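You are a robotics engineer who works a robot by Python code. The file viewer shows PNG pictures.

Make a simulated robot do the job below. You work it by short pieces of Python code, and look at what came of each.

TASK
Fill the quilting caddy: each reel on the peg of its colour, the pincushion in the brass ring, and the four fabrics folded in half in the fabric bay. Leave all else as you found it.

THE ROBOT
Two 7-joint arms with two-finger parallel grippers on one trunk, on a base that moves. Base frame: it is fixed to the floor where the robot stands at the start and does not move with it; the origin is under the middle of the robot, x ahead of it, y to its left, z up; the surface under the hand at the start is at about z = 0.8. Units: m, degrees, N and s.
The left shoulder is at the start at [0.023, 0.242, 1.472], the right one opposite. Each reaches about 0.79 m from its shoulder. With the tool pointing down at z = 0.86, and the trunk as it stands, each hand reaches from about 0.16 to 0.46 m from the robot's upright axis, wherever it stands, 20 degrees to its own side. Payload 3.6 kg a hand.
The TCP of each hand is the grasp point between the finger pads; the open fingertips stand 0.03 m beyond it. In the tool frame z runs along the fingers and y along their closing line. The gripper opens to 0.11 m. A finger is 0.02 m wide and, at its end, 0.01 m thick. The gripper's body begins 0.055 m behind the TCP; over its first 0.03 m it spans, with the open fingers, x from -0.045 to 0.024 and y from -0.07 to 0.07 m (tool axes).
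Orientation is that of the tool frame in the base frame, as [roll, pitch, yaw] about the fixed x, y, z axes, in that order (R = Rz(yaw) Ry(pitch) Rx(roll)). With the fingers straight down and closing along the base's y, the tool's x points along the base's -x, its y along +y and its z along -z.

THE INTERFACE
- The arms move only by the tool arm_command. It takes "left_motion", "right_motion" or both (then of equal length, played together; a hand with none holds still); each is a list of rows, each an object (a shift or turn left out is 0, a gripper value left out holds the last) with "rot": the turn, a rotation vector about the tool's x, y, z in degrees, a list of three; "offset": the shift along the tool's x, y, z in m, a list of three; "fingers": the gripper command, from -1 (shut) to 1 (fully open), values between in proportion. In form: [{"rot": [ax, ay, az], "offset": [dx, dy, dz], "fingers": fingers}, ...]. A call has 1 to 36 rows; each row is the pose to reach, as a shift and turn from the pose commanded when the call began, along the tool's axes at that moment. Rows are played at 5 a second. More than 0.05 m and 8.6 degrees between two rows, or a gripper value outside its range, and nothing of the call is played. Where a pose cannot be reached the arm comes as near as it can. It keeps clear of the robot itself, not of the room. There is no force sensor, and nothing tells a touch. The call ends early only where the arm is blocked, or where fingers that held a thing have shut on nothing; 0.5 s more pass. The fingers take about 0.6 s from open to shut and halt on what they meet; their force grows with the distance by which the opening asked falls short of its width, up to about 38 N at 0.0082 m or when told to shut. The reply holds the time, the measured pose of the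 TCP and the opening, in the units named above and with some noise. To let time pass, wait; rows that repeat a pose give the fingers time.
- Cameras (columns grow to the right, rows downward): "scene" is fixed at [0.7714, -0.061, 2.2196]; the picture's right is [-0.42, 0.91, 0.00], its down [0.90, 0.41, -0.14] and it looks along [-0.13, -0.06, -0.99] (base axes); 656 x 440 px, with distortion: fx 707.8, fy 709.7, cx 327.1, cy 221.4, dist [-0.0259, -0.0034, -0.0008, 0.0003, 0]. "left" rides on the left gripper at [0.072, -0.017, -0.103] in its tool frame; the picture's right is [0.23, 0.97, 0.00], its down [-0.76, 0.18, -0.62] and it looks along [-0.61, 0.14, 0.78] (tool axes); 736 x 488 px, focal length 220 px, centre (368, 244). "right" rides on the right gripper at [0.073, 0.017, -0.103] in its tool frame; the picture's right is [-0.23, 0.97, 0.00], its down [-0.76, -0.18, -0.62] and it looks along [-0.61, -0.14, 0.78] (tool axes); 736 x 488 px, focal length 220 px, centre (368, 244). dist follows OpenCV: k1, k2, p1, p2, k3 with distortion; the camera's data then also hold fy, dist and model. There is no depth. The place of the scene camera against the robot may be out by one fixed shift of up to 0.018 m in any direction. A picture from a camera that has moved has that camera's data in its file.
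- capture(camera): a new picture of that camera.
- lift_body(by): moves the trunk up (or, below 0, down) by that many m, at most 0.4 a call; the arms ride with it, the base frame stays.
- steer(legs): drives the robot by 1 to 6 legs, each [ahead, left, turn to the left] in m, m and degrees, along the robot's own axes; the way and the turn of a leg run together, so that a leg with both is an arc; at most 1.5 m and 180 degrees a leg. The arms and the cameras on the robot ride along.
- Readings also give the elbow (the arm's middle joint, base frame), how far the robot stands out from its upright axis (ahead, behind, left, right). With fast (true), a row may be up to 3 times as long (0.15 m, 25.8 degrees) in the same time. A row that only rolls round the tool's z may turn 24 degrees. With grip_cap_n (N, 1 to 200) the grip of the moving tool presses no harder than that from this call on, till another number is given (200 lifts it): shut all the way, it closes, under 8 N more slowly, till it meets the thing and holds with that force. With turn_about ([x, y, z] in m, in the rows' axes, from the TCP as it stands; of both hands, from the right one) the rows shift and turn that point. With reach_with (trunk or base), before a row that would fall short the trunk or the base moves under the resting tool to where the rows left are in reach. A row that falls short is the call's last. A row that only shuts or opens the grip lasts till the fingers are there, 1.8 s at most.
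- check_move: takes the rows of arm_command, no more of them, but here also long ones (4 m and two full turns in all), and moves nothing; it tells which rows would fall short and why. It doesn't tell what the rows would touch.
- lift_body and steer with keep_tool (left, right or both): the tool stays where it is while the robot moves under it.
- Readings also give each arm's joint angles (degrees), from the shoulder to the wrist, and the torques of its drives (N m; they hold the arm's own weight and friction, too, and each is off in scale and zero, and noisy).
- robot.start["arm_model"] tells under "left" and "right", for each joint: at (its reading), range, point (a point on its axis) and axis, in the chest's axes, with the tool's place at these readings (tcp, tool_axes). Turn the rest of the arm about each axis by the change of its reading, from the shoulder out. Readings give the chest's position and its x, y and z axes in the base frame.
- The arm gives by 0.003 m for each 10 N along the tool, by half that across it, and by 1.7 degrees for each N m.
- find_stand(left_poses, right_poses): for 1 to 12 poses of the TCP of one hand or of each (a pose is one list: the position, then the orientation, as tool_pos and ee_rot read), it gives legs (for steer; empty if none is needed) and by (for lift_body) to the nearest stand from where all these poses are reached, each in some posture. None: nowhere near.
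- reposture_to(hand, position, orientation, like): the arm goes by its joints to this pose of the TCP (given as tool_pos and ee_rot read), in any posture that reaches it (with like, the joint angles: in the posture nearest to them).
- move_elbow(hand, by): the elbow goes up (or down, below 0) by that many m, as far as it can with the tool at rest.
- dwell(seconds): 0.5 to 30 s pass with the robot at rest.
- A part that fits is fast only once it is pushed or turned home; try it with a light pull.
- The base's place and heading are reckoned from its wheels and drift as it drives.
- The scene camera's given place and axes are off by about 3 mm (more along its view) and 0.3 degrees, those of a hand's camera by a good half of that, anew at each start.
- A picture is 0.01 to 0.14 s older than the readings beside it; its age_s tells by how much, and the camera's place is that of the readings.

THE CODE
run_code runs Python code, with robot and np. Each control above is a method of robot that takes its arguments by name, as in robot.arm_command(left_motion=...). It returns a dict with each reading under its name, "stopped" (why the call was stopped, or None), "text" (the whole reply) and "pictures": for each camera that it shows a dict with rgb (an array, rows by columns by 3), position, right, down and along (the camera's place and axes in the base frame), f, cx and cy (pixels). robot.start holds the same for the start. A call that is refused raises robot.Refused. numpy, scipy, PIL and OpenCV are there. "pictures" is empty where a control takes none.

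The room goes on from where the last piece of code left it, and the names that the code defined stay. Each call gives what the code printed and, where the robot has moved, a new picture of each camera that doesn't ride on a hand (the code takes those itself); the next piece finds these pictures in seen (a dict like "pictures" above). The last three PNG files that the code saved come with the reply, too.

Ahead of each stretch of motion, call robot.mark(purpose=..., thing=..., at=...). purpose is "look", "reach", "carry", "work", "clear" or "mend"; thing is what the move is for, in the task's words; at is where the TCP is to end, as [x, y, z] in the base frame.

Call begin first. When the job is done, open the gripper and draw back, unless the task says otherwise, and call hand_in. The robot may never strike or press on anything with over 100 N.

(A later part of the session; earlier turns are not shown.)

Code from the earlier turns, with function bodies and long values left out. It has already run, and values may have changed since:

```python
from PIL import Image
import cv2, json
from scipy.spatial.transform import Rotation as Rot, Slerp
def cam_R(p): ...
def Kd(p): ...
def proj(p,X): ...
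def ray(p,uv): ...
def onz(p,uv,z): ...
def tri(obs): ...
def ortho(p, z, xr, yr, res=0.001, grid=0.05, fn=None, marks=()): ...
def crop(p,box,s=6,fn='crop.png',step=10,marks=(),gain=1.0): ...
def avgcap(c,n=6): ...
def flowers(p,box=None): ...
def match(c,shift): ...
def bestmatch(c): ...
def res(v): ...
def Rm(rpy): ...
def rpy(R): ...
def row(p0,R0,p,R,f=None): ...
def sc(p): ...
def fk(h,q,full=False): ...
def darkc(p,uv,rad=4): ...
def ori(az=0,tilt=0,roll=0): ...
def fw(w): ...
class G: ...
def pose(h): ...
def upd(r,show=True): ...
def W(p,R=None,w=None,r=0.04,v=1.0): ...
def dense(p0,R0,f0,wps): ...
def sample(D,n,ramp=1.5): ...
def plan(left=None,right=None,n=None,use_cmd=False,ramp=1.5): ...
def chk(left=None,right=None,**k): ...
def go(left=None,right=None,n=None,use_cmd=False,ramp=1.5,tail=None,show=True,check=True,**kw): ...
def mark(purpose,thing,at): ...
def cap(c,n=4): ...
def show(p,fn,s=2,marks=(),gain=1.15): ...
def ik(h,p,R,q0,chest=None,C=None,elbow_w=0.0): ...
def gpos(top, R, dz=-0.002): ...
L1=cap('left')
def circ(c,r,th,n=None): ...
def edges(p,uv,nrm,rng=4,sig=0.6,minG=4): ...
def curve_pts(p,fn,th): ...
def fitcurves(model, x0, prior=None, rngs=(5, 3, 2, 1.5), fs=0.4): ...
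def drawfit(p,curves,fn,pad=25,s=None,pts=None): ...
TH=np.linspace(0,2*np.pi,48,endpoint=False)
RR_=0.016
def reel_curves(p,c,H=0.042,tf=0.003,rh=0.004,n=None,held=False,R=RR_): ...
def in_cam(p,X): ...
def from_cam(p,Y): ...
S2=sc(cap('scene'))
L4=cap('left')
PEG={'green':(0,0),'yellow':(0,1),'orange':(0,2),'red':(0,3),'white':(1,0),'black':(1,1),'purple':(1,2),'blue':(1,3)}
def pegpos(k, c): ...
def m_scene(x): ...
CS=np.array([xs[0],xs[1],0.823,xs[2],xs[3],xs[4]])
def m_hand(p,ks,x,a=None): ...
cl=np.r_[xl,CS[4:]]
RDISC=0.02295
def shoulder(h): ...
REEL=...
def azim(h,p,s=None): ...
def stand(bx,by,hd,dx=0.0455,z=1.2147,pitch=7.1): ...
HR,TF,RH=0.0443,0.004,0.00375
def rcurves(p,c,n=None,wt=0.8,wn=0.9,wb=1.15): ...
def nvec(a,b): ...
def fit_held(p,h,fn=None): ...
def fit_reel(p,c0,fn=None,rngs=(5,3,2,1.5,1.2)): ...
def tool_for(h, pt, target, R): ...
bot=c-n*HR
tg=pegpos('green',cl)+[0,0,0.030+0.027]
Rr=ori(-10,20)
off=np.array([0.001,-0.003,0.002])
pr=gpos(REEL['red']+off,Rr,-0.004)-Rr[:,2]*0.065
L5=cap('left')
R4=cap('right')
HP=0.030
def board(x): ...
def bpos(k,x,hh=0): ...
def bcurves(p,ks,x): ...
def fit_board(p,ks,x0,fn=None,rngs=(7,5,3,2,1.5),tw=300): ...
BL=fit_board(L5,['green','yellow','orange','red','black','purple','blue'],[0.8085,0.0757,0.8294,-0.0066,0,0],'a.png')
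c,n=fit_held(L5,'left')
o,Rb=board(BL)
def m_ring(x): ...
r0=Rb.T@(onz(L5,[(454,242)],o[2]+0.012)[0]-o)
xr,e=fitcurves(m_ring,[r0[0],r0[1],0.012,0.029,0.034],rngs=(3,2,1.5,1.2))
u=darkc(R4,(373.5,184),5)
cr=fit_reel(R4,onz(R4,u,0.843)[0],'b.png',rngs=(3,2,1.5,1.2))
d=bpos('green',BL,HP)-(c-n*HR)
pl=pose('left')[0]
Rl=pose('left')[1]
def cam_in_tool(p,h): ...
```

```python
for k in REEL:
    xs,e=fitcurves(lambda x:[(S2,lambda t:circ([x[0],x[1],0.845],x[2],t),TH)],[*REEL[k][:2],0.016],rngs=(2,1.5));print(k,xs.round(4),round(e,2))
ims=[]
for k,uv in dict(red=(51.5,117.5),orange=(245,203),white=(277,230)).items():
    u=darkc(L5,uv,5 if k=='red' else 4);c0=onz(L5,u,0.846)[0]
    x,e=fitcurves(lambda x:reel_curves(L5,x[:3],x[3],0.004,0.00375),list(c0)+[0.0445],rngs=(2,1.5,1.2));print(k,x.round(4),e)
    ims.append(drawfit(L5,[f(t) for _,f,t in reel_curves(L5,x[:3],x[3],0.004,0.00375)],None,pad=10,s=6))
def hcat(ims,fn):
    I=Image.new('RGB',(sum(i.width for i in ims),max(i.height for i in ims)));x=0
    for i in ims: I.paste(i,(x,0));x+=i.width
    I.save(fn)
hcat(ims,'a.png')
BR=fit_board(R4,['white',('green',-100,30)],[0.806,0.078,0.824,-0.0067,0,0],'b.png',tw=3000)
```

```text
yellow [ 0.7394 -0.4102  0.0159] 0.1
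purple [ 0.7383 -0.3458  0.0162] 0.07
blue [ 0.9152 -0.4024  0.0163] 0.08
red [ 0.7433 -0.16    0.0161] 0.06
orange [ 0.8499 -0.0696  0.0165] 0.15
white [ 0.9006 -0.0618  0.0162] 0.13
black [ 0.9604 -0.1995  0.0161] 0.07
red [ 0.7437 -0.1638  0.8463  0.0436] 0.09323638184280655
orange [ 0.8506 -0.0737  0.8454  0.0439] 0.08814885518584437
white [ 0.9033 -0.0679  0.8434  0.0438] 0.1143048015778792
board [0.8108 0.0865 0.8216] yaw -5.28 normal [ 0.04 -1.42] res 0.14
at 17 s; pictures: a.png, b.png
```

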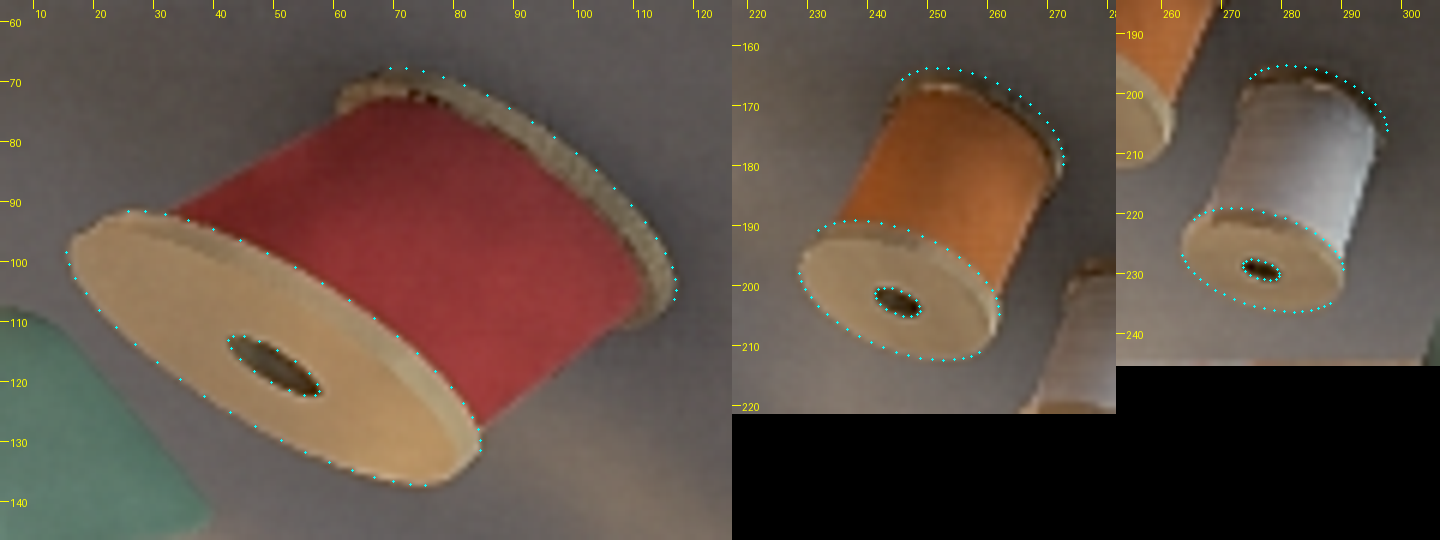

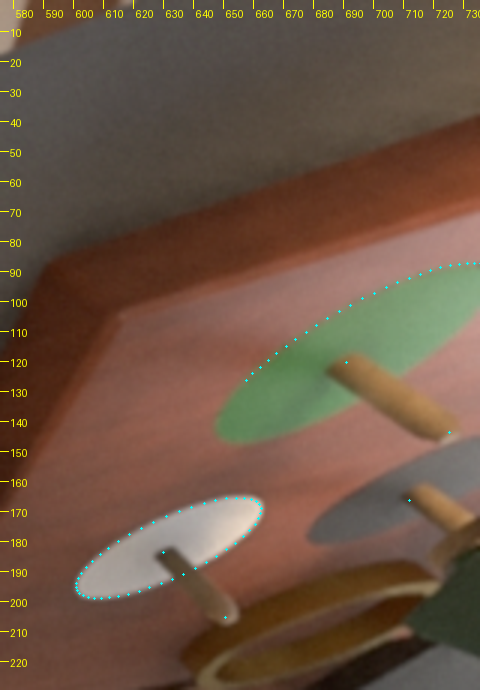

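```python
HR=0.0441
pl,Rl=pose('left')
pgr=gpos(cr,Rr,-0.003)
mark('carry','green reel',pl+d+[0,0,-0.010])
go(left=[W(pl+[d[0],d[1],-0.012],r=0.006,v=0.4),W(pl+d+[0,0,-0.010],v=0.18)],right=[W(pgr-Rr[:,2]*0.04,Rr,0.054,r=0.02),W(pgr,Rr,0.05,v=0.6)],tail=[{'right':0.0}],grip_cap_n=12)
L6=cap('left');R5=cap('right')
c,n=fit_held(L6,'left','a.png')
BL2=fit_board(L6,['yellow','orange','black','purple','blue'],BL,'b.png',rngs=(3,2,1.5))
print('diff mm',((bpos('green',BL2,HP)-(c-n*HR))*1000).round(2))
G.held['right']=(in_cam(R5,cr),cam_R(R5)@np.array([0,0,1.]))
c2=fit_reel(R5,cr,'c.png',rngs=(3,2,1.5,1.2))
```

```text
t 19.7 stopped None base [0.239, 0.0788, 10.3] chest [0.2835, 0.0887, 1.2145]
  left [0.8053, 0.0768, 0.8912] [179.8, 20.1, 156.1] w 0.0313 q [71.3, -7.7, -75.9, 57.1, 74.4, -85.7, 53.8] el [0.5449, 0.311, 1.0861]
  right [0.7421, -0.1573, 0.835] [-179.9, 20.3, 170.1] w 0.0302 q [13.4, 0.0, 11.2, 111.7, 134.3, 120.8, 146.2] el [0.409, -0.1401, 0.905]
   ["left joints allow a turn about the tool's z of: [220.0, -120.0]", "right joints allow a turn about the tool's z of: [30.0, -350.0]"]
held: top [0.8074 0.0763 0.8955] moved [-0.17  0.04  0.17] tilt [0.1  0.07] res 0.08
board [0.8074 0.0764 0.831 ] yaw -3.85 normal [0.28 0.13] res 0.1
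diff mm [0.18 0.26 9.58]
reel [ 0.7461 -0.1584  0.8381] moved [ 0.3 -0.   0.4] res 0.23
at 20 s; pictures: scene, a.png, b.png, c.png
```

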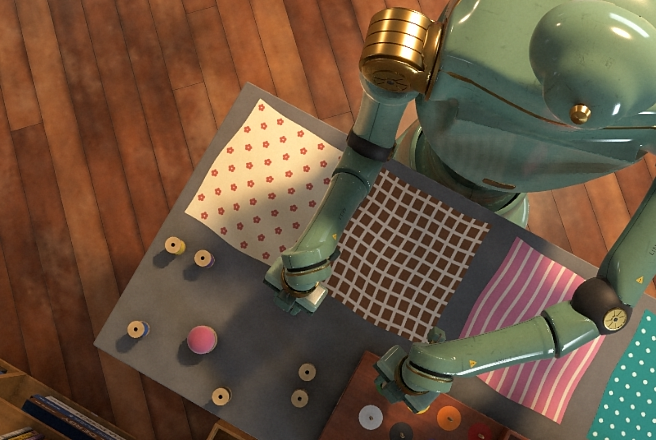

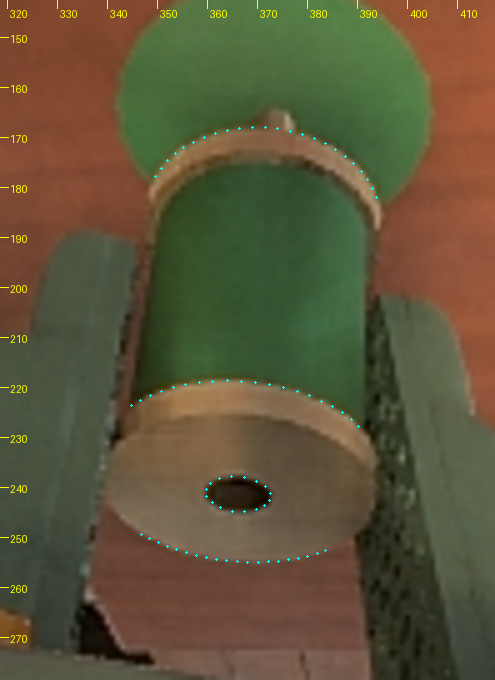

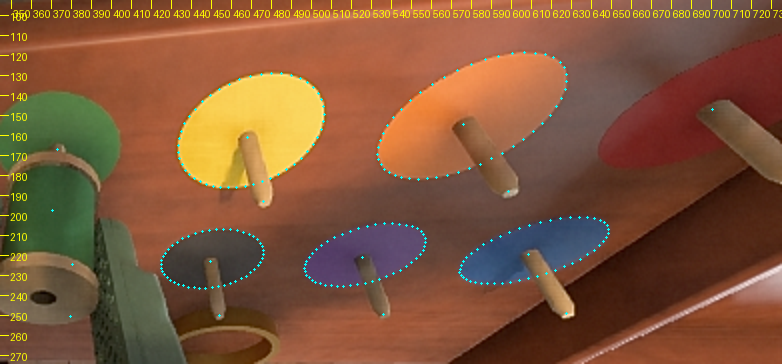

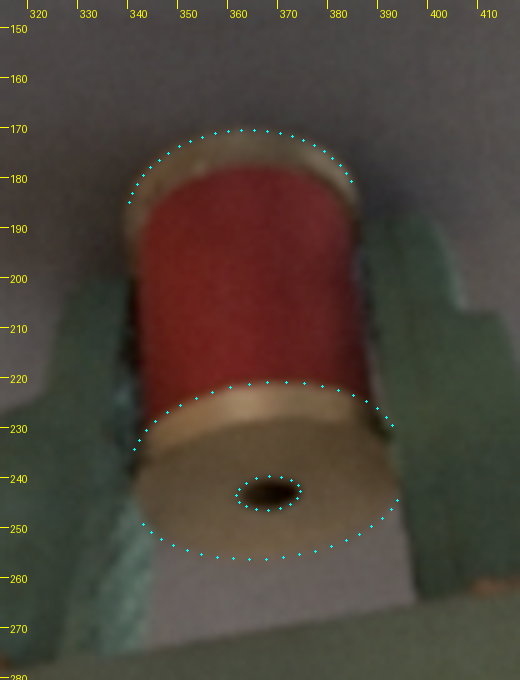

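```python
G.held['right']=(in_cam(R5,c2),cam_R(R5)@np.array([0,0,1.]))
pl,Rl=pose('left')
dz=bpos('green',BL2)[2]-(c-n*HR)[2]
mark('carry','green reel',pl+[0,0,dz])
go(left=[W(pl+[0,0,dz+0.0003],v=0.3)],tail=[0.05],show=False)
pl,Rl=pose('left');pr,Rr=pose('right')
park=[0.58,0.445,0.98]
mark('clear','green reel',park)
go(left=[W(pl+[-0.012,0.005,0.085],r=0.04),W(park,ori(10,20))],right=[W(pr+[0,0,0.08],r=0.03),W([0.75,-0.13,0.95],ori(0,20))])
mark('carry','red reel',[0.79,0.055,0.95])
r=upd(robot.steer(legs=[[0.004,0.006,19.7]]))
R6=cap('right');show(R6,'a.png')
```

```text
t 23.8 stopped None base [0.2391, 0.0788, 10.3] chest [0.2833, 0.0889, 1.2151]
  left [0.5815, 0.4456, 0.9802] [-179.8, 20.1, -169.8] w 0.05 q [63.6, 73.3, -65.4, 135.3, 90.2, -96.9, 90.2] el [0.3072, 0.6349, 1.1601]
  right [0.7504, -0.1308, 0.9496] [-179.9, 19.8, 179.9] w 0.0302 q [25.8, 19.9, -3.9, 120.2, 127.6, 160.1, 132.1] el [0.4851, -0.2259, 0.944]
   ["left joints allow a turn about the tool's z of: [260.0, -80.0]", "right joints allow a turn about the tool's z of: [40.0, -340.0]"]
t 25.4 stopped None base [0.2423, 0.0882, 30.3] chest [0.2799, 0.1103, 1.2151]
  left [0.4393, 0.5475, 0.98] [-179.9, 20.1, -150.1] w 0.05 q [63.6, 73.3, -65.4, 135.1, 90.3, -97.0, 90.2] el [0.1179, 0.633, 1.1588]
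  right [0.7939, 0.062, 0.9497] [-180.0, 19.8, -160.3] w 0.0302 q [25.8, 19.9, -3.9, 120.2, 127.6, 160.0, 132.1] el [0.5759, -0.1172, 0.9439]
at 25 s; pictures: scene, a.png
```

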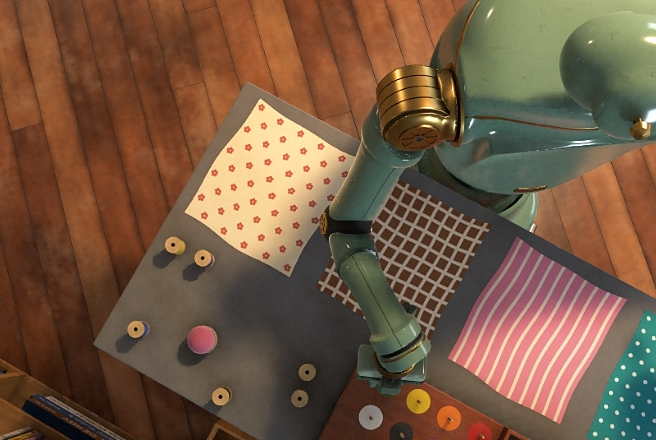

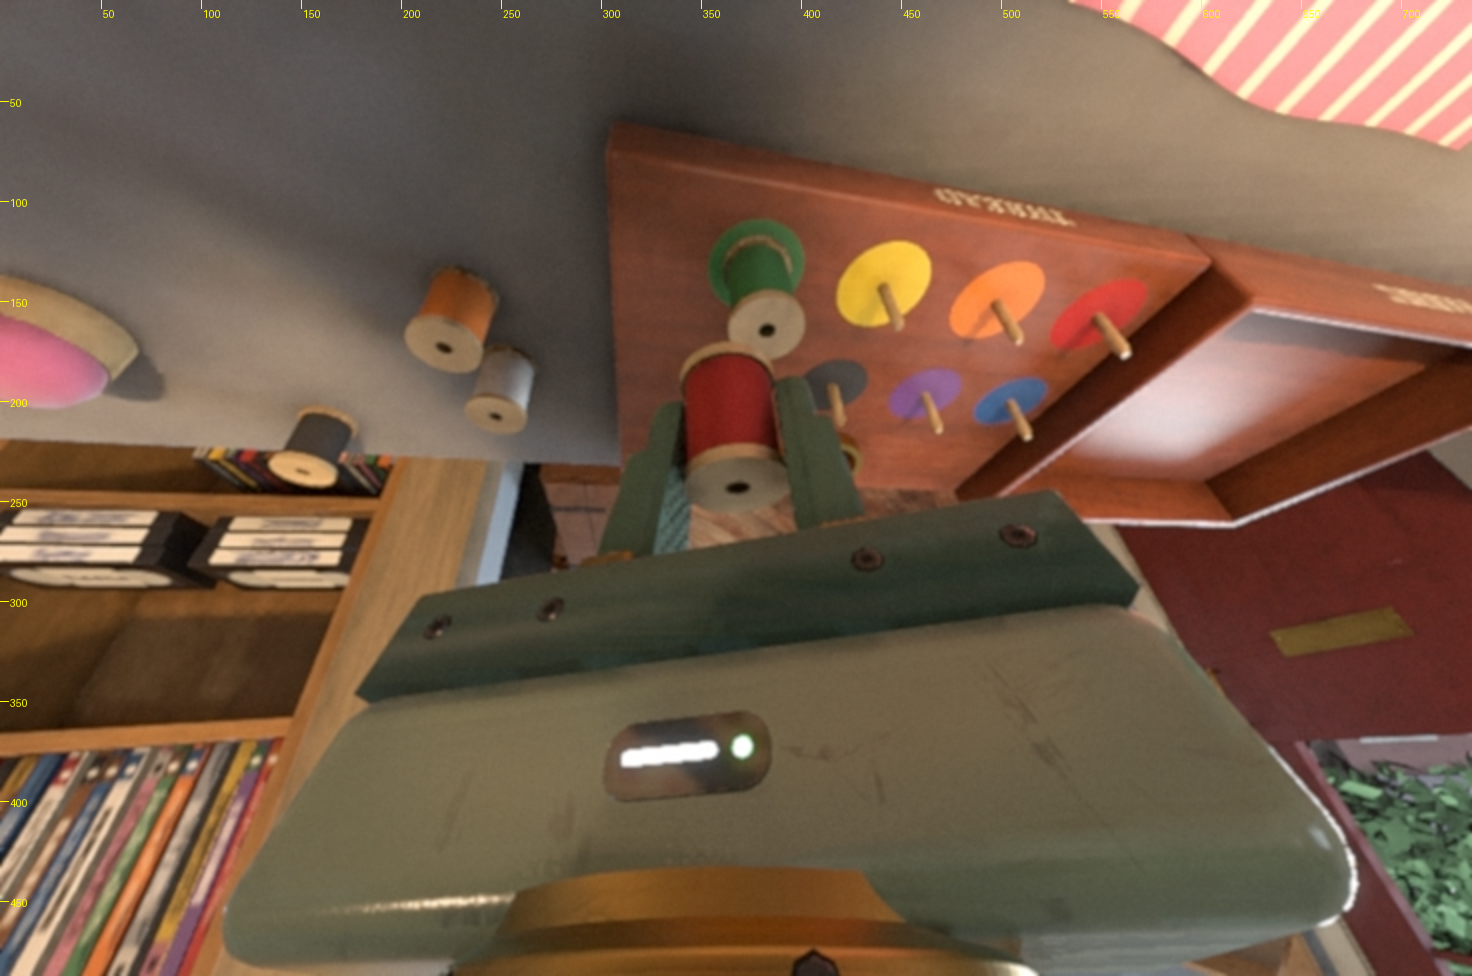

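```python
ks=['yellow','orange','red','purple','blue']
x0=[0.808,0.08,0.824,-0.0067,0,0]
x0[:2]=(onz(R6,[(441,142)],0.824)[0]-(bpos('yellow',x0)-bpos('green',x0)))[:2]
BR=fit_board(R6,ks,x0,None,rngs=(5,3,2,1.5))
def toboard(p,B):
    o,R=board(B);q=dict(p);q['position']=R.T@(p['position']-o)
    for k in ['right','down','along']: q[k]=R.T@p[k]
    return q
B5=toboard(L5,BL);B6=toboard(R6,BR);B4=toboard(L4,[0.8085,0.0757,0.8294,-0.00663,0,0])
crop(R6,(460,100,736,280),5,'a.png',gain=1.3);crop(L5,(520,60,736,290),5,'b.png',gain=1.3)
# finger profile in the tool frame
def totool(p,P,R):
    q=dict(p);q['position']=R.T@(p['position']-P)
    for k in ['right','down','along']: q[k]=R.T@p[k]
    return q
T1=totool(L1,np.array([0.4204,0.1729,0.901]),Rm([180.0,20.1,169.9]))
def onplane(p,uv,ax,val):
    v=ray(p,uv);o=p['position'];return o+v*((val-o[ax])/v[:,ax:ax+1])
print(onplane(T1,[(309,185),(323,186),(299,204),(288,205),(262,255),(415,206),(426,209),(435,230),(445,235),(471,289)],0,0.01).round(4))
crop(L1,(240,170,490,300),5,'c.png',gain=1.3)
```

```text
board [0.8077 0.0831 0.8243] yaw -3.53 normal [ 0.57 -0.01] res 0.12
[[ 0.01   -0.0386  0.0246]
 [ 0.01   -0.0305  0.0273]
 [ 0.01   -0.0388  0.0002]
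 [ 0.01   -0.0437 -0.0029]
 [ 0.01   -0.0426 -0.0415]
 [ 0.01    0.0309  0.0269]
 [ 0.01    0.0386  0.0259]
 [ 0.01    0.0387  0.0014]
 [ 0.01    0.044  -0.0019]
 [ 0.01    0.0444 -0.0415]]
at 25 s; pictures: a.png, b.png, c.png
```

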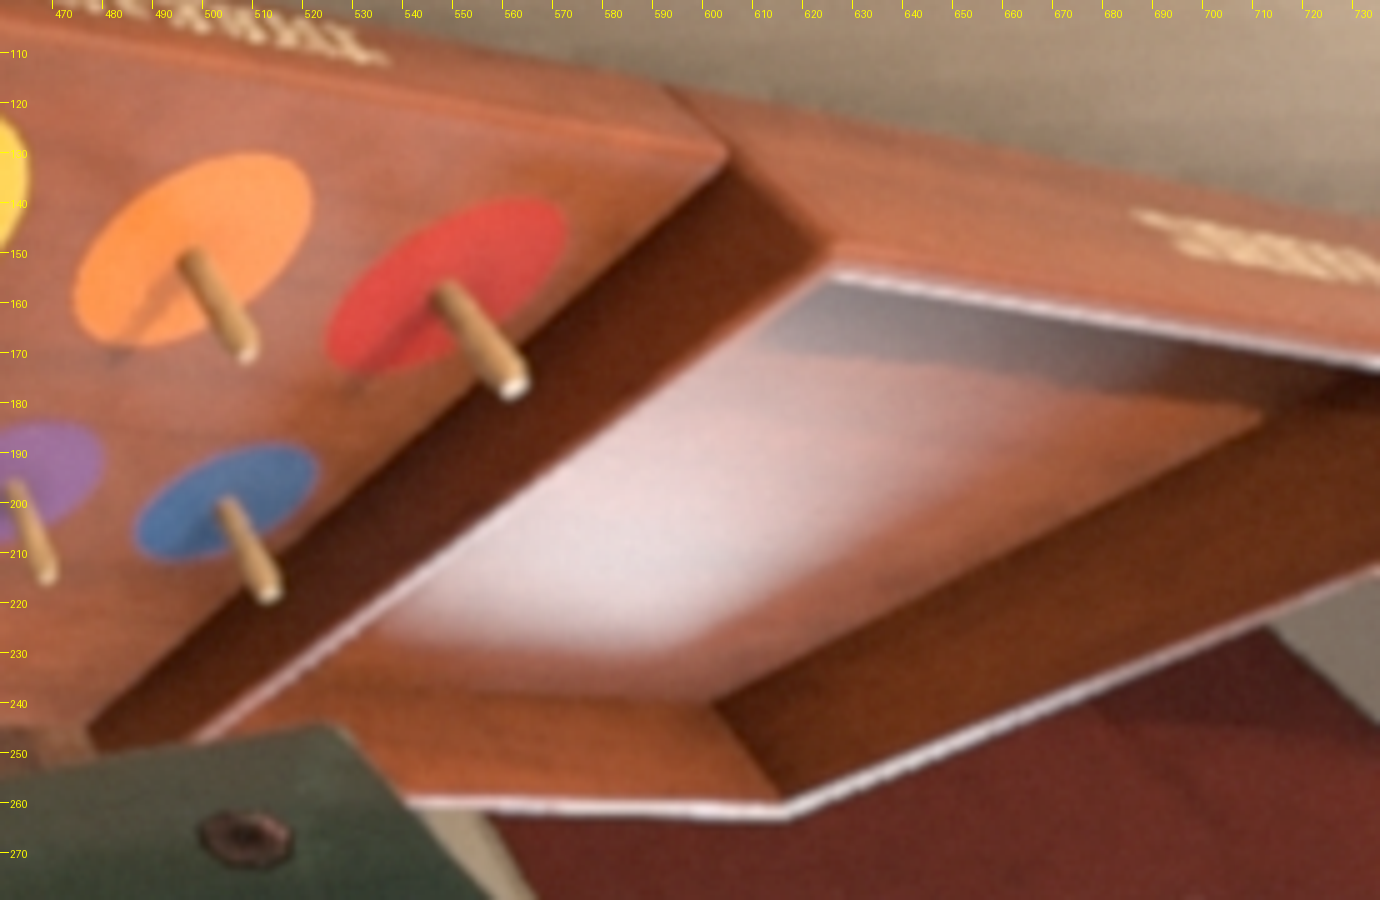

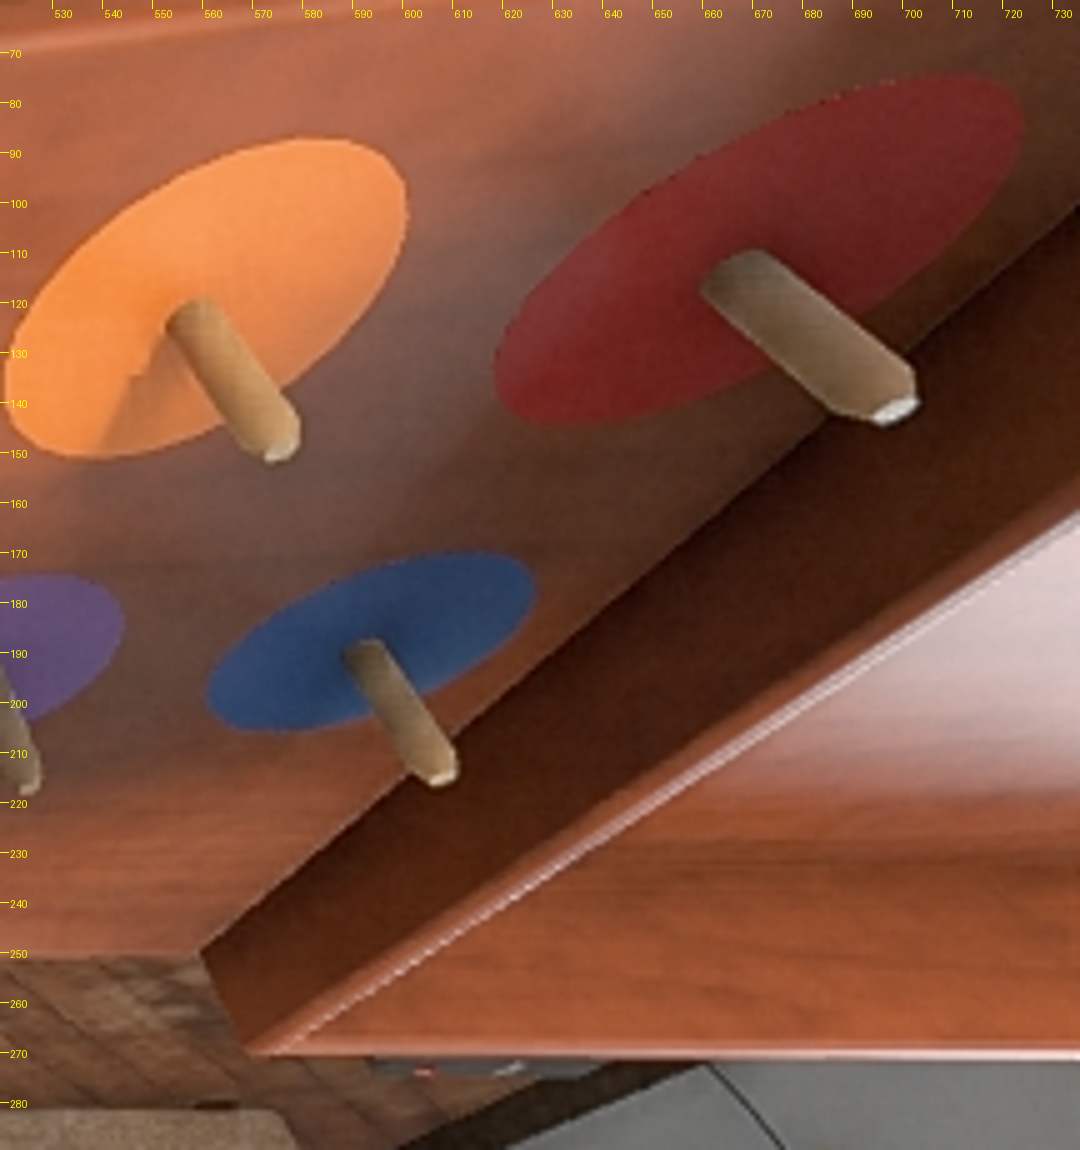

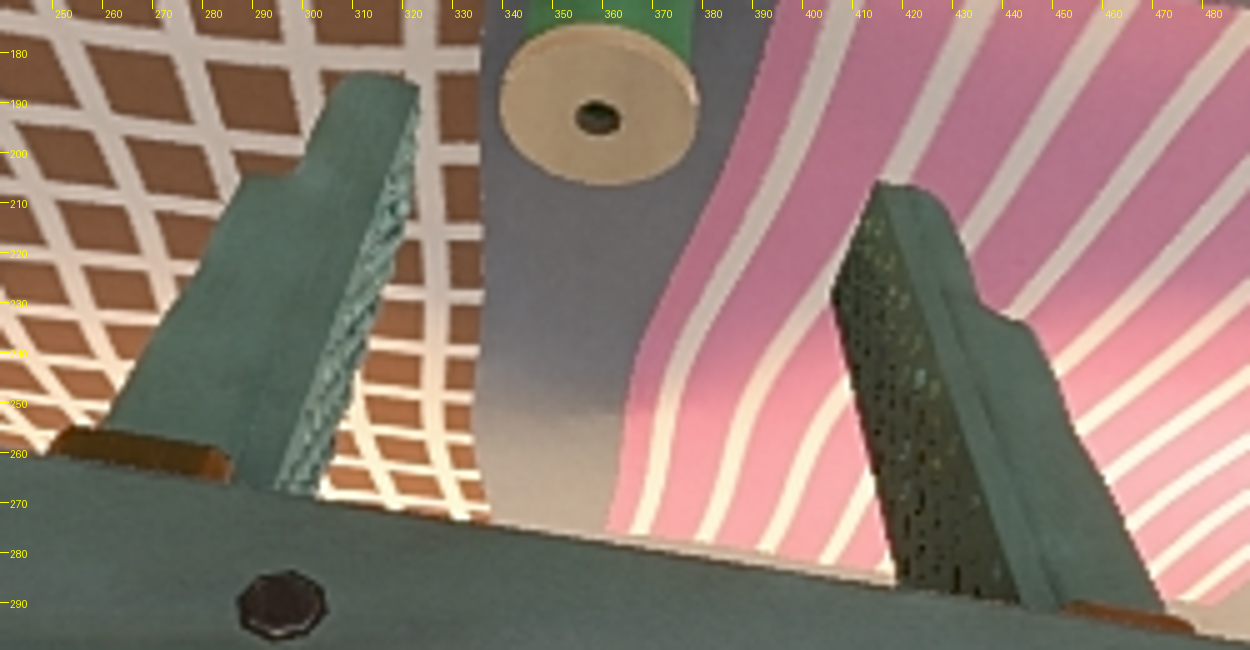

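```python
print('deck/wall corners',onz(B6,[(605,130.5),(477,245)],0).round(4),onz(B5,[(559.3,250)],0).round(4))
print('wall top near',onplane(B6,[(625,149.5)],0,-0.035).round(4),'far',onplane(B5,[(569,270)],1,0.233).round(4))
print('bay far-left top',tri([(B6,(617,263)),(B4,(528,288))]),'far-left floor',tri([(B6,(602.5,240)),(B4,(520.5,266.5))]))
print('bay near-left top',onz(B4,[(638,228)],0.028).round(4),onz(B4,[(615,195.5)],-0.03).round(4))
def hover_peg(k,B,az,gap=0.027,via=None):
    p=cap('right',3);c,n=fit_held(p,'right');G.held['right']=(in_cam(p,c),cam_R(p)@n)
    R=ori(az,G.tilt);t=tool_for('right',c-n*HR,bpos(k,B,HP+gap),R)
    mark('carry',k+' reel',t)
    go(right=(via or [])+[W(t,R,v=0.8)],show=False)
    print(G.st['right_tool_pos'],G.st['right_ee_rot'],G.st['right_joint angles'],G.st['right_elbow'],G.st['stopped'])
G.tilt=20
hover_peg('red',BR,35,via=[W([0.81,0.22,0.95],r=0.06)])
R7=cap('right');show(R7,'a.png',marks=proj(R7,[bpos(k,BR) for k in PEG]))
```

```text
deck/wall corners [[-0.0371  0.2297  0.    ]
 [ 0.1848  0.233   0.    ]] [[0.1836 0.2314 0.    ]]
wall top near [[-0.035   0.2354  0.0268]] far [[0.1846 0.233  0.0293]]
bay far-left top (array([0.18601495, 0.55343378, 0.02896667]), [array([-0.2, -0.5]), array([0.1, 0.5])]) far-left floor (array([ 0.17992888,  0.54792936, -0.02144975]), [array([0.1, 0.4]), array([-0.1, -0.4])])
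bay near-left top [[-0.0354  0.555   0.028 ]] [[-0.0356  0.5547 -0.03  ]]
held: top [0.7992 0.0634 0.952 ] moved [ 0.87  0.2  -0.66] tilt [0.85 0.81] res 0.14
[0.816, 0.2795, 0.9229] [-179.8, 20.1, -145.1] [43.5, -10.0, -9.0, 82.5, 130.9, 124.4, 142.6] [0.5659, 0.0651, 0.9829] None
at 27 s; pictures: scene, a.png
```

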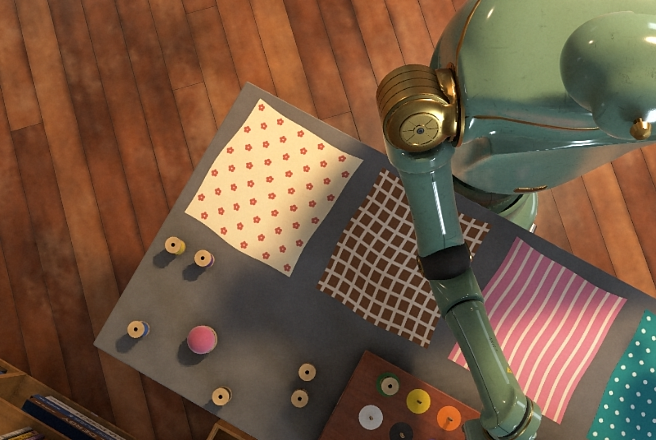

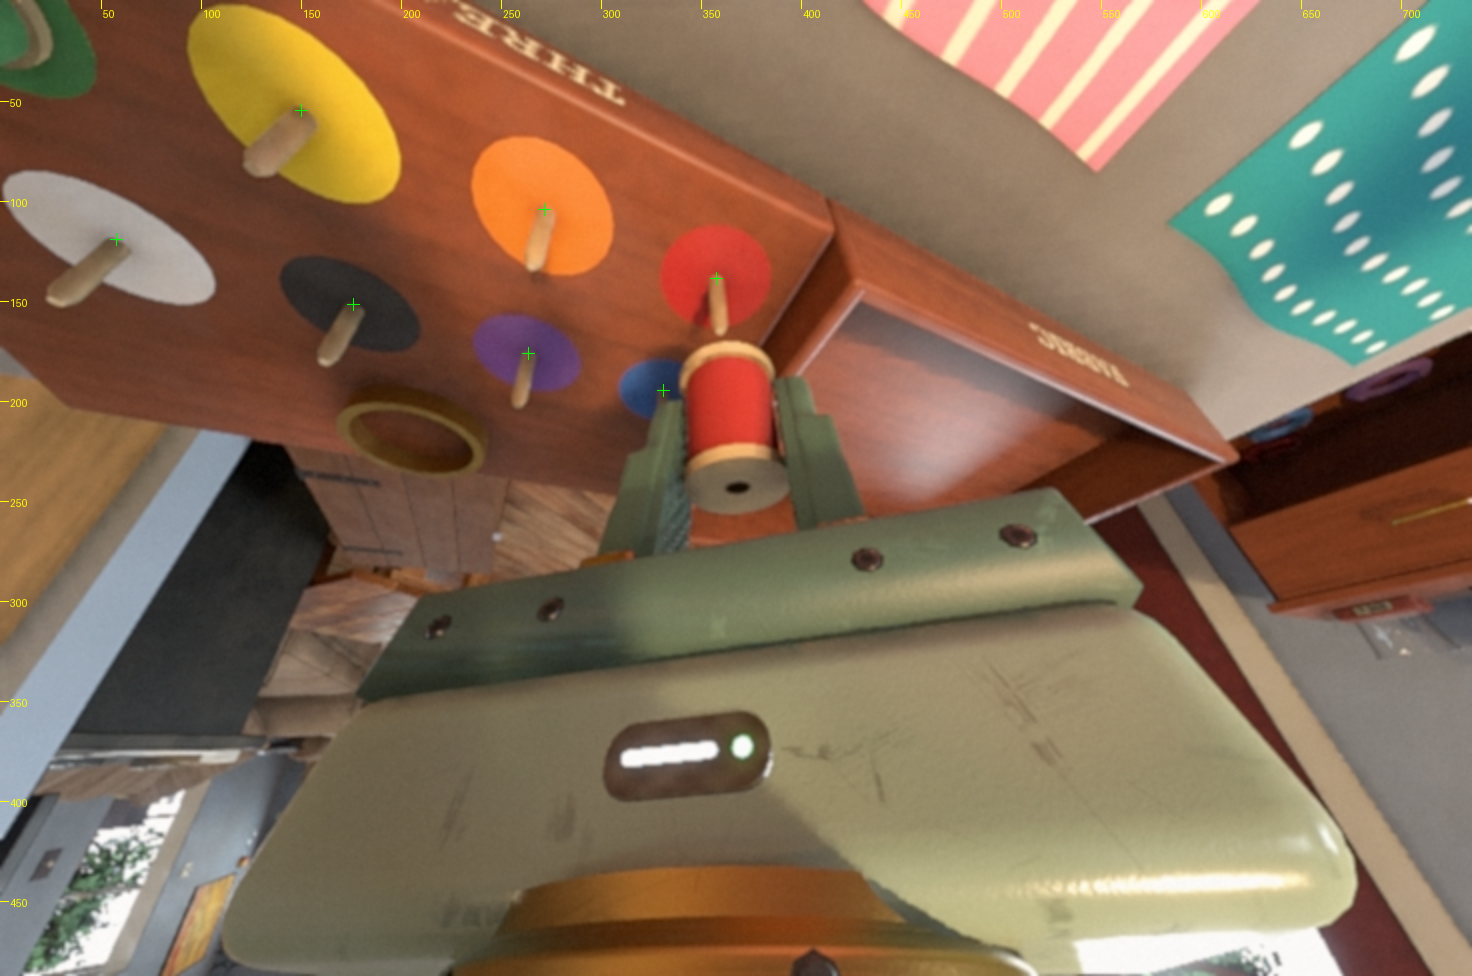

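```python
def align(k,ks,B0,p=None):
    p=p or cap('right',6)
    B=fit_board(p,ks,B0,None,rngs=(6,4,2,1.5))
    c,n=fit_held(p,'right');G.held['right']=(in_cam(p,c),cam_R(p)@n)
    d=bpos(k,B,HP)-(c-n*HR);print('diff mm',(d*1000).round(2))
    a=drawfit(p,[f(t) for _,f,t in bcurves(p,ks,B)]+[np.array([bpos(j,B,hh) for hh in (0,HP)]) for j in [k]],None,pad=10)
    b=drawfit(p,[f(t) for _,f,t in rcurves(p,c,n)]+[circ(bpos(k,B),RDISC,TH),np.array([bpos(k,B,hh) for hh in (0,HP)])],None,pad=8,s=5)
    hcat([a,b],'a.png');G.al=(k,B,d,p)
    return B,d
BR,d=align('red',['yellow','orange','red','white','black','purple'],BR)
```

```text
board [0.8092 0.0837 0.8251] yaw -3.54 normal [0.3  0.19] res 0.2
held: top [0.8196 0.2818 0.9269] moved [-1.29 -0.53  1.12] tilt [0.24 0.43] res 0.07
diff mm [ 2.200e+00 -1.000e-02 -2.836e+01]
at 27 s; pictures: a.png
```

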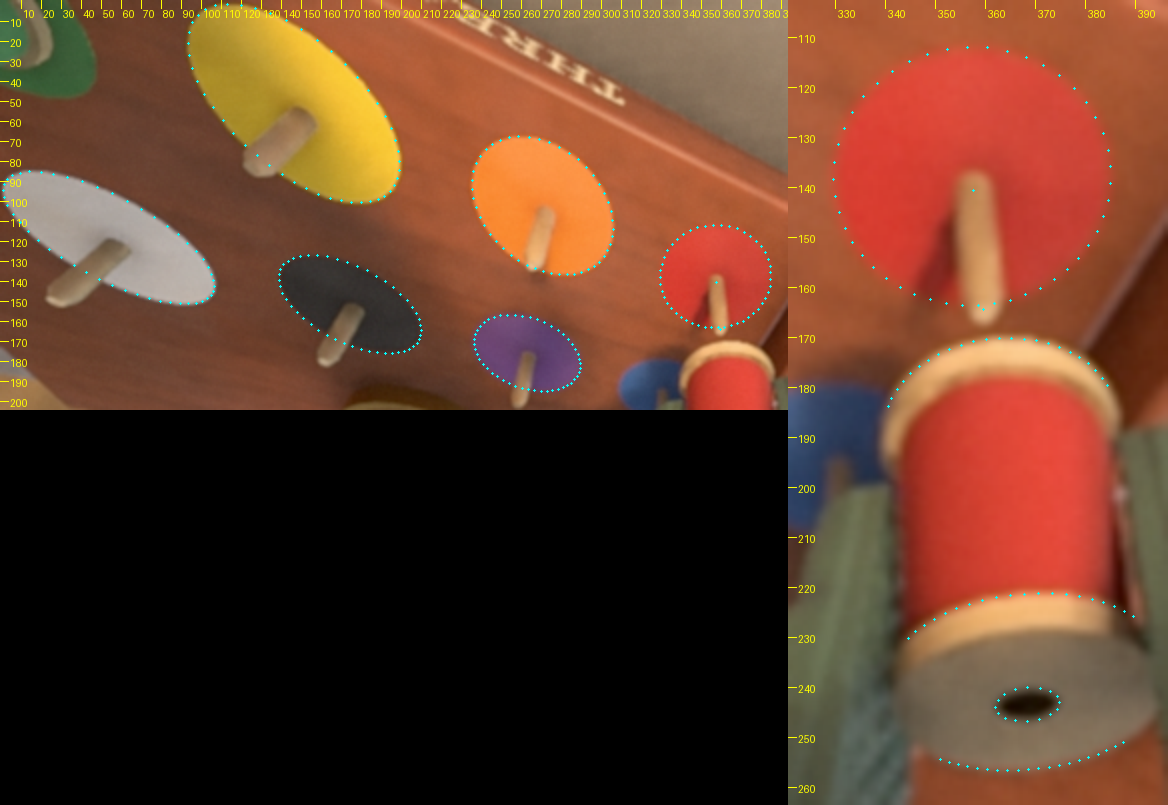

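```python
p=G.al[3];ks=['yellow','orange','red','white','black','purple']
x0=np.array(BR)
def mm(x):
    q=dict(p);q['f']=220.3*(1+x[6]*10);q['_f']=p['_f'];return bcurves(q,ks,x[:6])
x,e=fitcurves(mm,np.r_[x0,0],rngs=(3,2,1.5,1.5));print(x.round(5),e, 220.3*(1+x[6]*10), bpos('red',x[:6],HP))
x,e=fitcurves(lambda x:bcurves(p,ks,x),x0,rngs=(3,2,1.5,1.5));print(x.round(5),e,np.degrees(board(x)[1][:2,2]),bpos('red',x,HP))
print(bpos('red',BR,HP))
BR2=x
drawfit(p,[f(t) for _,f,t in bcurves(p,ks,x)]+[np.array([bpos(k,x,hh) for hh in (0,HP)]) for k in PEG],'a.png',s=3)
print('grasp-time held',from_cam(p,in_cam(R5,c2)),from_cam(p,in_cam(R5,cr)),'now',from_cam(p,G.held['right'][0]))
```

```text
[ 8.0918e-01  8.3660e-02  8.2513e-01 -6.1700e-03 -3.4000e-04  5.3000e-04
 -5.0000e-05] 0.20306012344280477 220.1985096802385 [0.82155471 0.28138413 0.85439263]
[ 8.0922e-01  8.3690e-02  8.2511e-01 -6.1700e-03 -3.3000e-04  5.3000e-04] 0.20487910828045716 [0.30146502 0.18973884] [0.82159296 0.28140652 0.8543875 ]
[0.82159323 0.28140641 0.8543901 ]
grasp-time held [0.82007763 0.28186111 0.92638433] [0.81986117 0.28170566 0.92602605] now [0.81958042 0.28175357 0.92685003]
at 27 s; pictures: a.png
```

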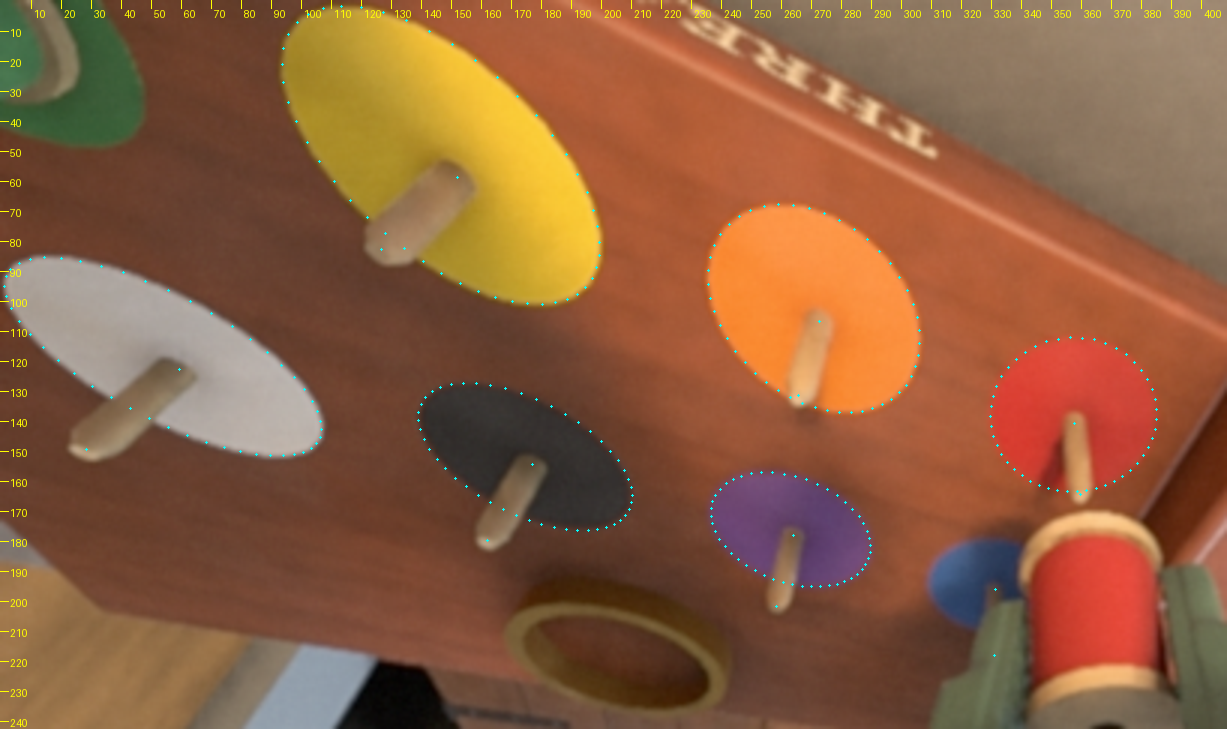

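```python
d=d+[-0.0003,0,0]
pr,Rr=pose('right')
mark('carry','red reel',pr+d+[0,0,-0.010])
go(right=[W(pr+[d[0],d[1],-0.014],r=0.006,v=0.4),W(pr+d+[0,0,-0.010],v=0.18)],show=False)
BR,d=align('red',['orange','white','black','purple'],BR)
```

```text
board [0.8095 0.0838 0.8248] yaw -3.49 normal [0.36 0.07] res 0.2
held: top [0.8217 0.2811 0.888 ] moved [ 0.03 -0.11  0.05] tilt [0.29 0.35] res 0.08
diff mm [ 0.33  0.56 10.65]
at 29 s; pictures: scene, a.png
```

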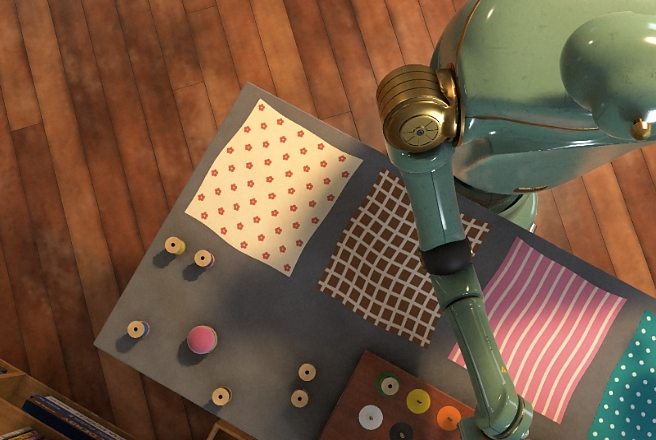

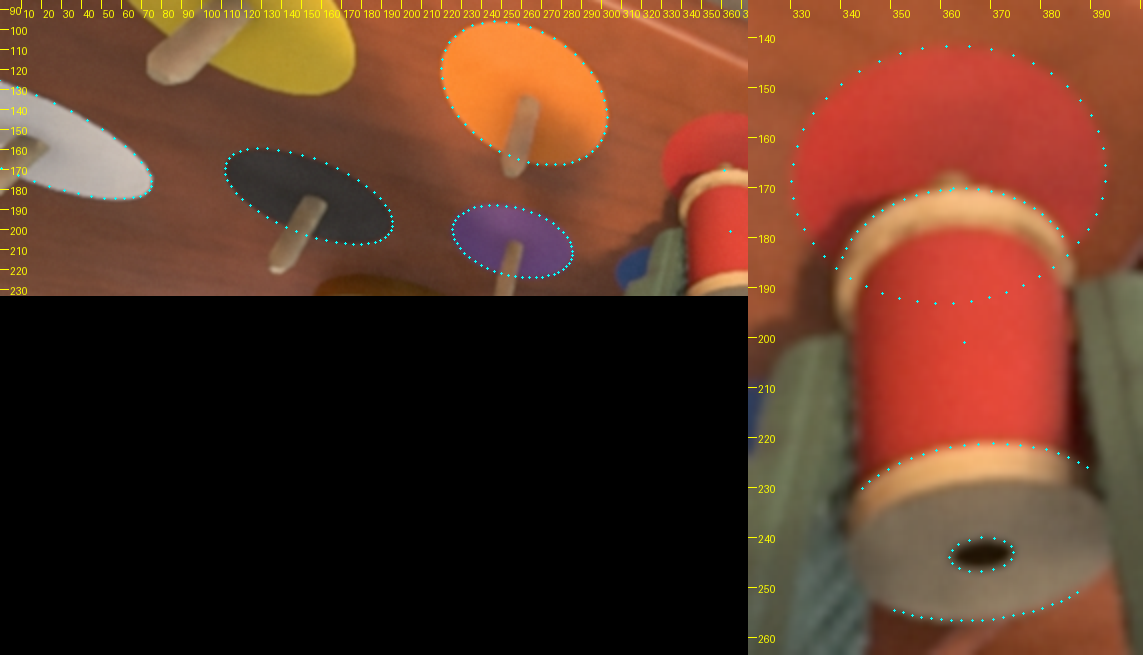

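```python
G.placed=['green']
GM_R=np.array([(0,488),(0,400),(110,440),(175,345),(208,296),(288,280),(312,222),(323,198),(338,198),(338,182),(348,168),(378,166),(388,184),(404,186),(418,208),(434,256),(526,243),(574,292),(680,420),(680,488)],np.float32)
def visible(p,X,B,skip=None):
    uv=proj(p,X);ok=np.isfinite(uv[:,0])&(uv[:,0]>3)&(uv[:,0]<732)&(uv[:,1]>3)&(uv[:,1]<484)
    for i in np.where(ok)[0]:
        if cv2.pointPolygonTest(GM_R,(float(uv[i,0]),float(uv[i,1])),True)>-3: ok[i]=False
    o=p['position']
    for k in PEG:
        c=bpos(k,B);r_,H=(0.0185,0.047) if k in G.placed else (0.0045,0.033)
        for hh in np.linspace(0,H,20):
            t=(c[2]+hh-X[:,2])/(o[2]-X[:,2]);Q=X+(o-X)*t[:,None]
            ok&=np.linalg.norm(Q[:,:2]-c[:2],axis=1)>r_
    return ok
def align(k,B0):
    p=cap('right',6);B=np.array(B0,float);B0=np.array(B0,float)
    for rngs in [(6,4),(2,1.5)]:
        vis={j:TH[visible(p,circ(bpos(j,B),RDISC,TH),B)] for j in PEG};vis={j:v for j,v in vis.items() if len(v)>=8}
        def mdl(x):
            R=board(x)[1];return [(p,(lambda t,j=j:circ(bpos(j,x),RDISC,t,R[:,2])),th) for j,th in vis.items()]
        B,e=fitcurves(mdl,B,prior=lambda x:(x-B0)*np.array([20,20,20,300,1000,1000]),rngs=rngs)
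    print('board',B[:3].round(4),'yaw',round(np.degrees(B[3]*10),2),'normal',np.degrees(board(B)[1][:2,2]).round(2),'res',round(e,2),{j:len(v) for j,v in vis.items()})
    c,n=fit_held(p,'right');cg=from_cam(p,G.grasp)
    print('vs grasp-time mm',((c-cg)*1000).round(2))
    if np.linalg.norm(c-cg)<0.002:
        v=(c-p['position']);v/=np.linalg.norm(v);sh=0.5*v*((cg-c)@v)
    else: sh=np.zeros(3)
    d=bpos(k,B,HP)-(c+sh-n*HR);print('diff mm',(d*1000).round(2))
    a=drawfit(p,[f(t) for _,f,t in mdl(B)]+[np.array([bpos(k,B,hh) for hh in (0,HP)])],None,pad=10)
    b=drawfit(p,[f(t) for _,f,t in rcurves(p,c,n)]+[circ(bpos(k,B),RDISC,TH),np.array([bpos(k,B,hh) for hh in (0,HP)])],None,pad=8,s=5)
    hcat([a,b],'a.png');G.al=(k,B,d,p)
    return B,d
ROFF=np.array([0.003,0.002,-0.007])
def brief(h='right'):
    s=G.st;print('t',s['t'],h,s[h+'_tool_pos'],s[h+'_ee_rot'],'w',s[h+'_gripper_width'],'q',s[h+'_joint angles'],'el',s[h+'_elbow'],s['stopped'],s['chest position'])
def seat(k,d,B):
    pr,Rr=pose('right');nn=board(B)[1][:,2];end=pr+d-nn*(HP-0.0004)
    mark('carry',k+' reel',end)
    wp=[W(end,v=0.25)] if d[2]>0 else [W(pr+d+nn*min(0.012,-d[2]*0.5),r=0.006,v=0.4),W(pr+d-nn*0.006,v=0.17,r=0),W(end,v=0.3)]
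    go(right=wp,tail=[0.042],show=False);G.placed.append(k);brief()
def to_reel(k,az):
    pr,Rr=pose('right');R=ori(az,G.tilt);pg=gpos(REEL[k]+ROFF,R,-0.003);hv=pg-R[:,2]*0.07
    up=pr+[0,0,0.075];u=hv-up;u[2]=0;u/=np.linalg.norm(u)
    mark('reach',k+' reel',pg)
    go(right=[W(up,r=0.035),W(np.r_[(hv-u*0.06)[:2],0.935],r=0.05,w=0.056),W(hv,R)],show=False);brief()
    p=cap('right');G.R=R;G.hp=p
    u=darkc(p,proj(p,REEL[k]+ROFF)[0],7);u=darkc(p,u,5)
    G.cr=fit_reel(p,onz(p,u,0.838)[0],None,rngs=(3,2,1.5,1.2));print('offset',(G.cr-REEL[k]).round(4))
    I=drawfit(p,[f(t) for _,f,t in rcurves(p,G.cr,None,1.3,1.2,1.2)],None,pad=20,s=6)
    hcat([crop(p,(0,0,736,330),1,None,step=0),I],'b.png')
seat('red',d*[0,0,1],BR)
to_reel('orange',3)
```

```text
t 30.3 right [0.8179, 0.2784, 0.8658] [-179.8, 20.0, -145.2] w 0.0421 q [39.6, -12.1, -5.2, 76.8, 135.3, 110.1, 147.8] el [0.5471, 0.065, 0.971] None [0.2799, 0.1107, 1.215]
t 33.5 right [0.8274, -0.0691, 0.8994] [179.8, 19.9, -177.1] w 0.0562 q [16.2, 13.8, 21.7, 115.5, 134.1, 140.2, 134.9] el [0.5251, -0.1251, 0.921] None [0.2798, 0.1105, 1.2153]
reel [ 0.8529 -0.067   0.8373] moved [ 0.7 -0.1 -0.7] res 0.15
offset [ 0.0024  0.0027 -0.0077]
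at 34 s; pictures: scene, b.png
```

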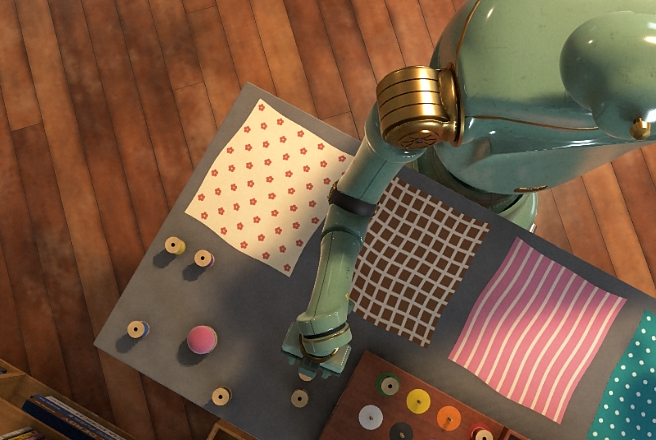

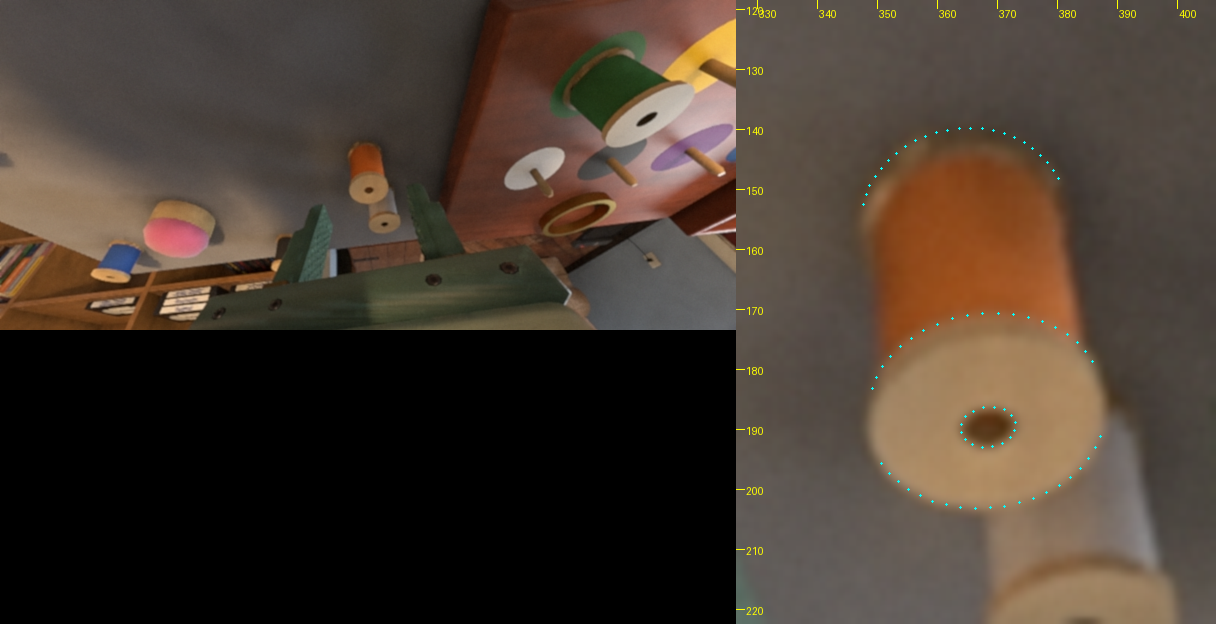

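```python
def pick(k):
    R=G.R;pg=gpos(G.cr,R,-0.003)
    mark('reach',k+' reel',pg)
    go(right=[W(pg-R[:,2]*0.04,R,0.054,r=0.02),W(pg,R,0.05,v=0.6)],tail=[0.0],grip_cap_n=12,show=False);brief()
    p=cap('right')
    x,e=fitcurves(lambda x:rcurves(p,x),G.cr,prior=lambda x:(x-G.cr)*200,rngs=(3,2,1.5,1.2))
    print('at grasp, moved mm',((x-G.cr)*1000).round(2),round(e,2))
    G.grasp=in_cam(p,x);G.held['right']=(G.grasp,cam_R(p)@np.array([0,0,1.]));G.top=x
    assert 0.028<G.st['right_gripper_width']<0.034 and np.linalg.norm(x-G.cr)<0.004
def carry(k,az,B):
    pr,Rr=pose('right');R=ori(az,G.tilt);t=tool_for('right',G.top-[0,0,HR],bpos(k,B,HP+0.027),R)
    up=np.r_[pr[:2],0.948];u=t-up;u[2]=0;u/=np.linalg.norm(u)
    mark('carry',k+' reel',t)
    go(right=[W(up,r=0.055),W(np.r_[(t-u*0.035)[:2],0.945],r=0.04),W(t,R,v=0.8)],show=False);brief()
pick('orange');carry('orange',28,BR)
BR,d=align('orange',BR)
```

```text
t 36.6 right [0.8493, -0.0668, 0.8343] [179.9, 20.1, -176.9] w 0.0317 q [18.6, 4.3, 28.0, 103.7, 139.2, 117.9, 138.5] el [0.5117, -0.077, 0.914] None [0.2798, 0.1106, 1.2151]
at grasp, moved mm [ 0.56 -0.03  0.5 ] 0.22
t 39.5 right [0.8144, 0.2139, 0.9217] [-179.6, 20.1, -151.9] w 0.0317 q [37.0, -3.7, -8.3, 95.1, 127.2, 133.7, 140.3] el [0.5621, 0.0229, 0.9579] None [0.2797, 0.1107, 1.2156]
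board [0.8092 0.0837 0.8243] yaw -3.47 normal [0.38 0.05] res 0.22 {'green': 31, 'yellow': 44, 'orange': 44, 'red': 32, 'white': 40, 'black': 44, 'purple': 12}
held: top [0.8178 0.2159 0.9255] moved [-0.56  0.06  0.43] tilt [-0.46  0.88] res 0.12
vs grasp-time mm [-0.56  0.06  0.43]
diff mm [ -1.     0.09 -27.12]
at 40 s; pictures: scene, a.png
```

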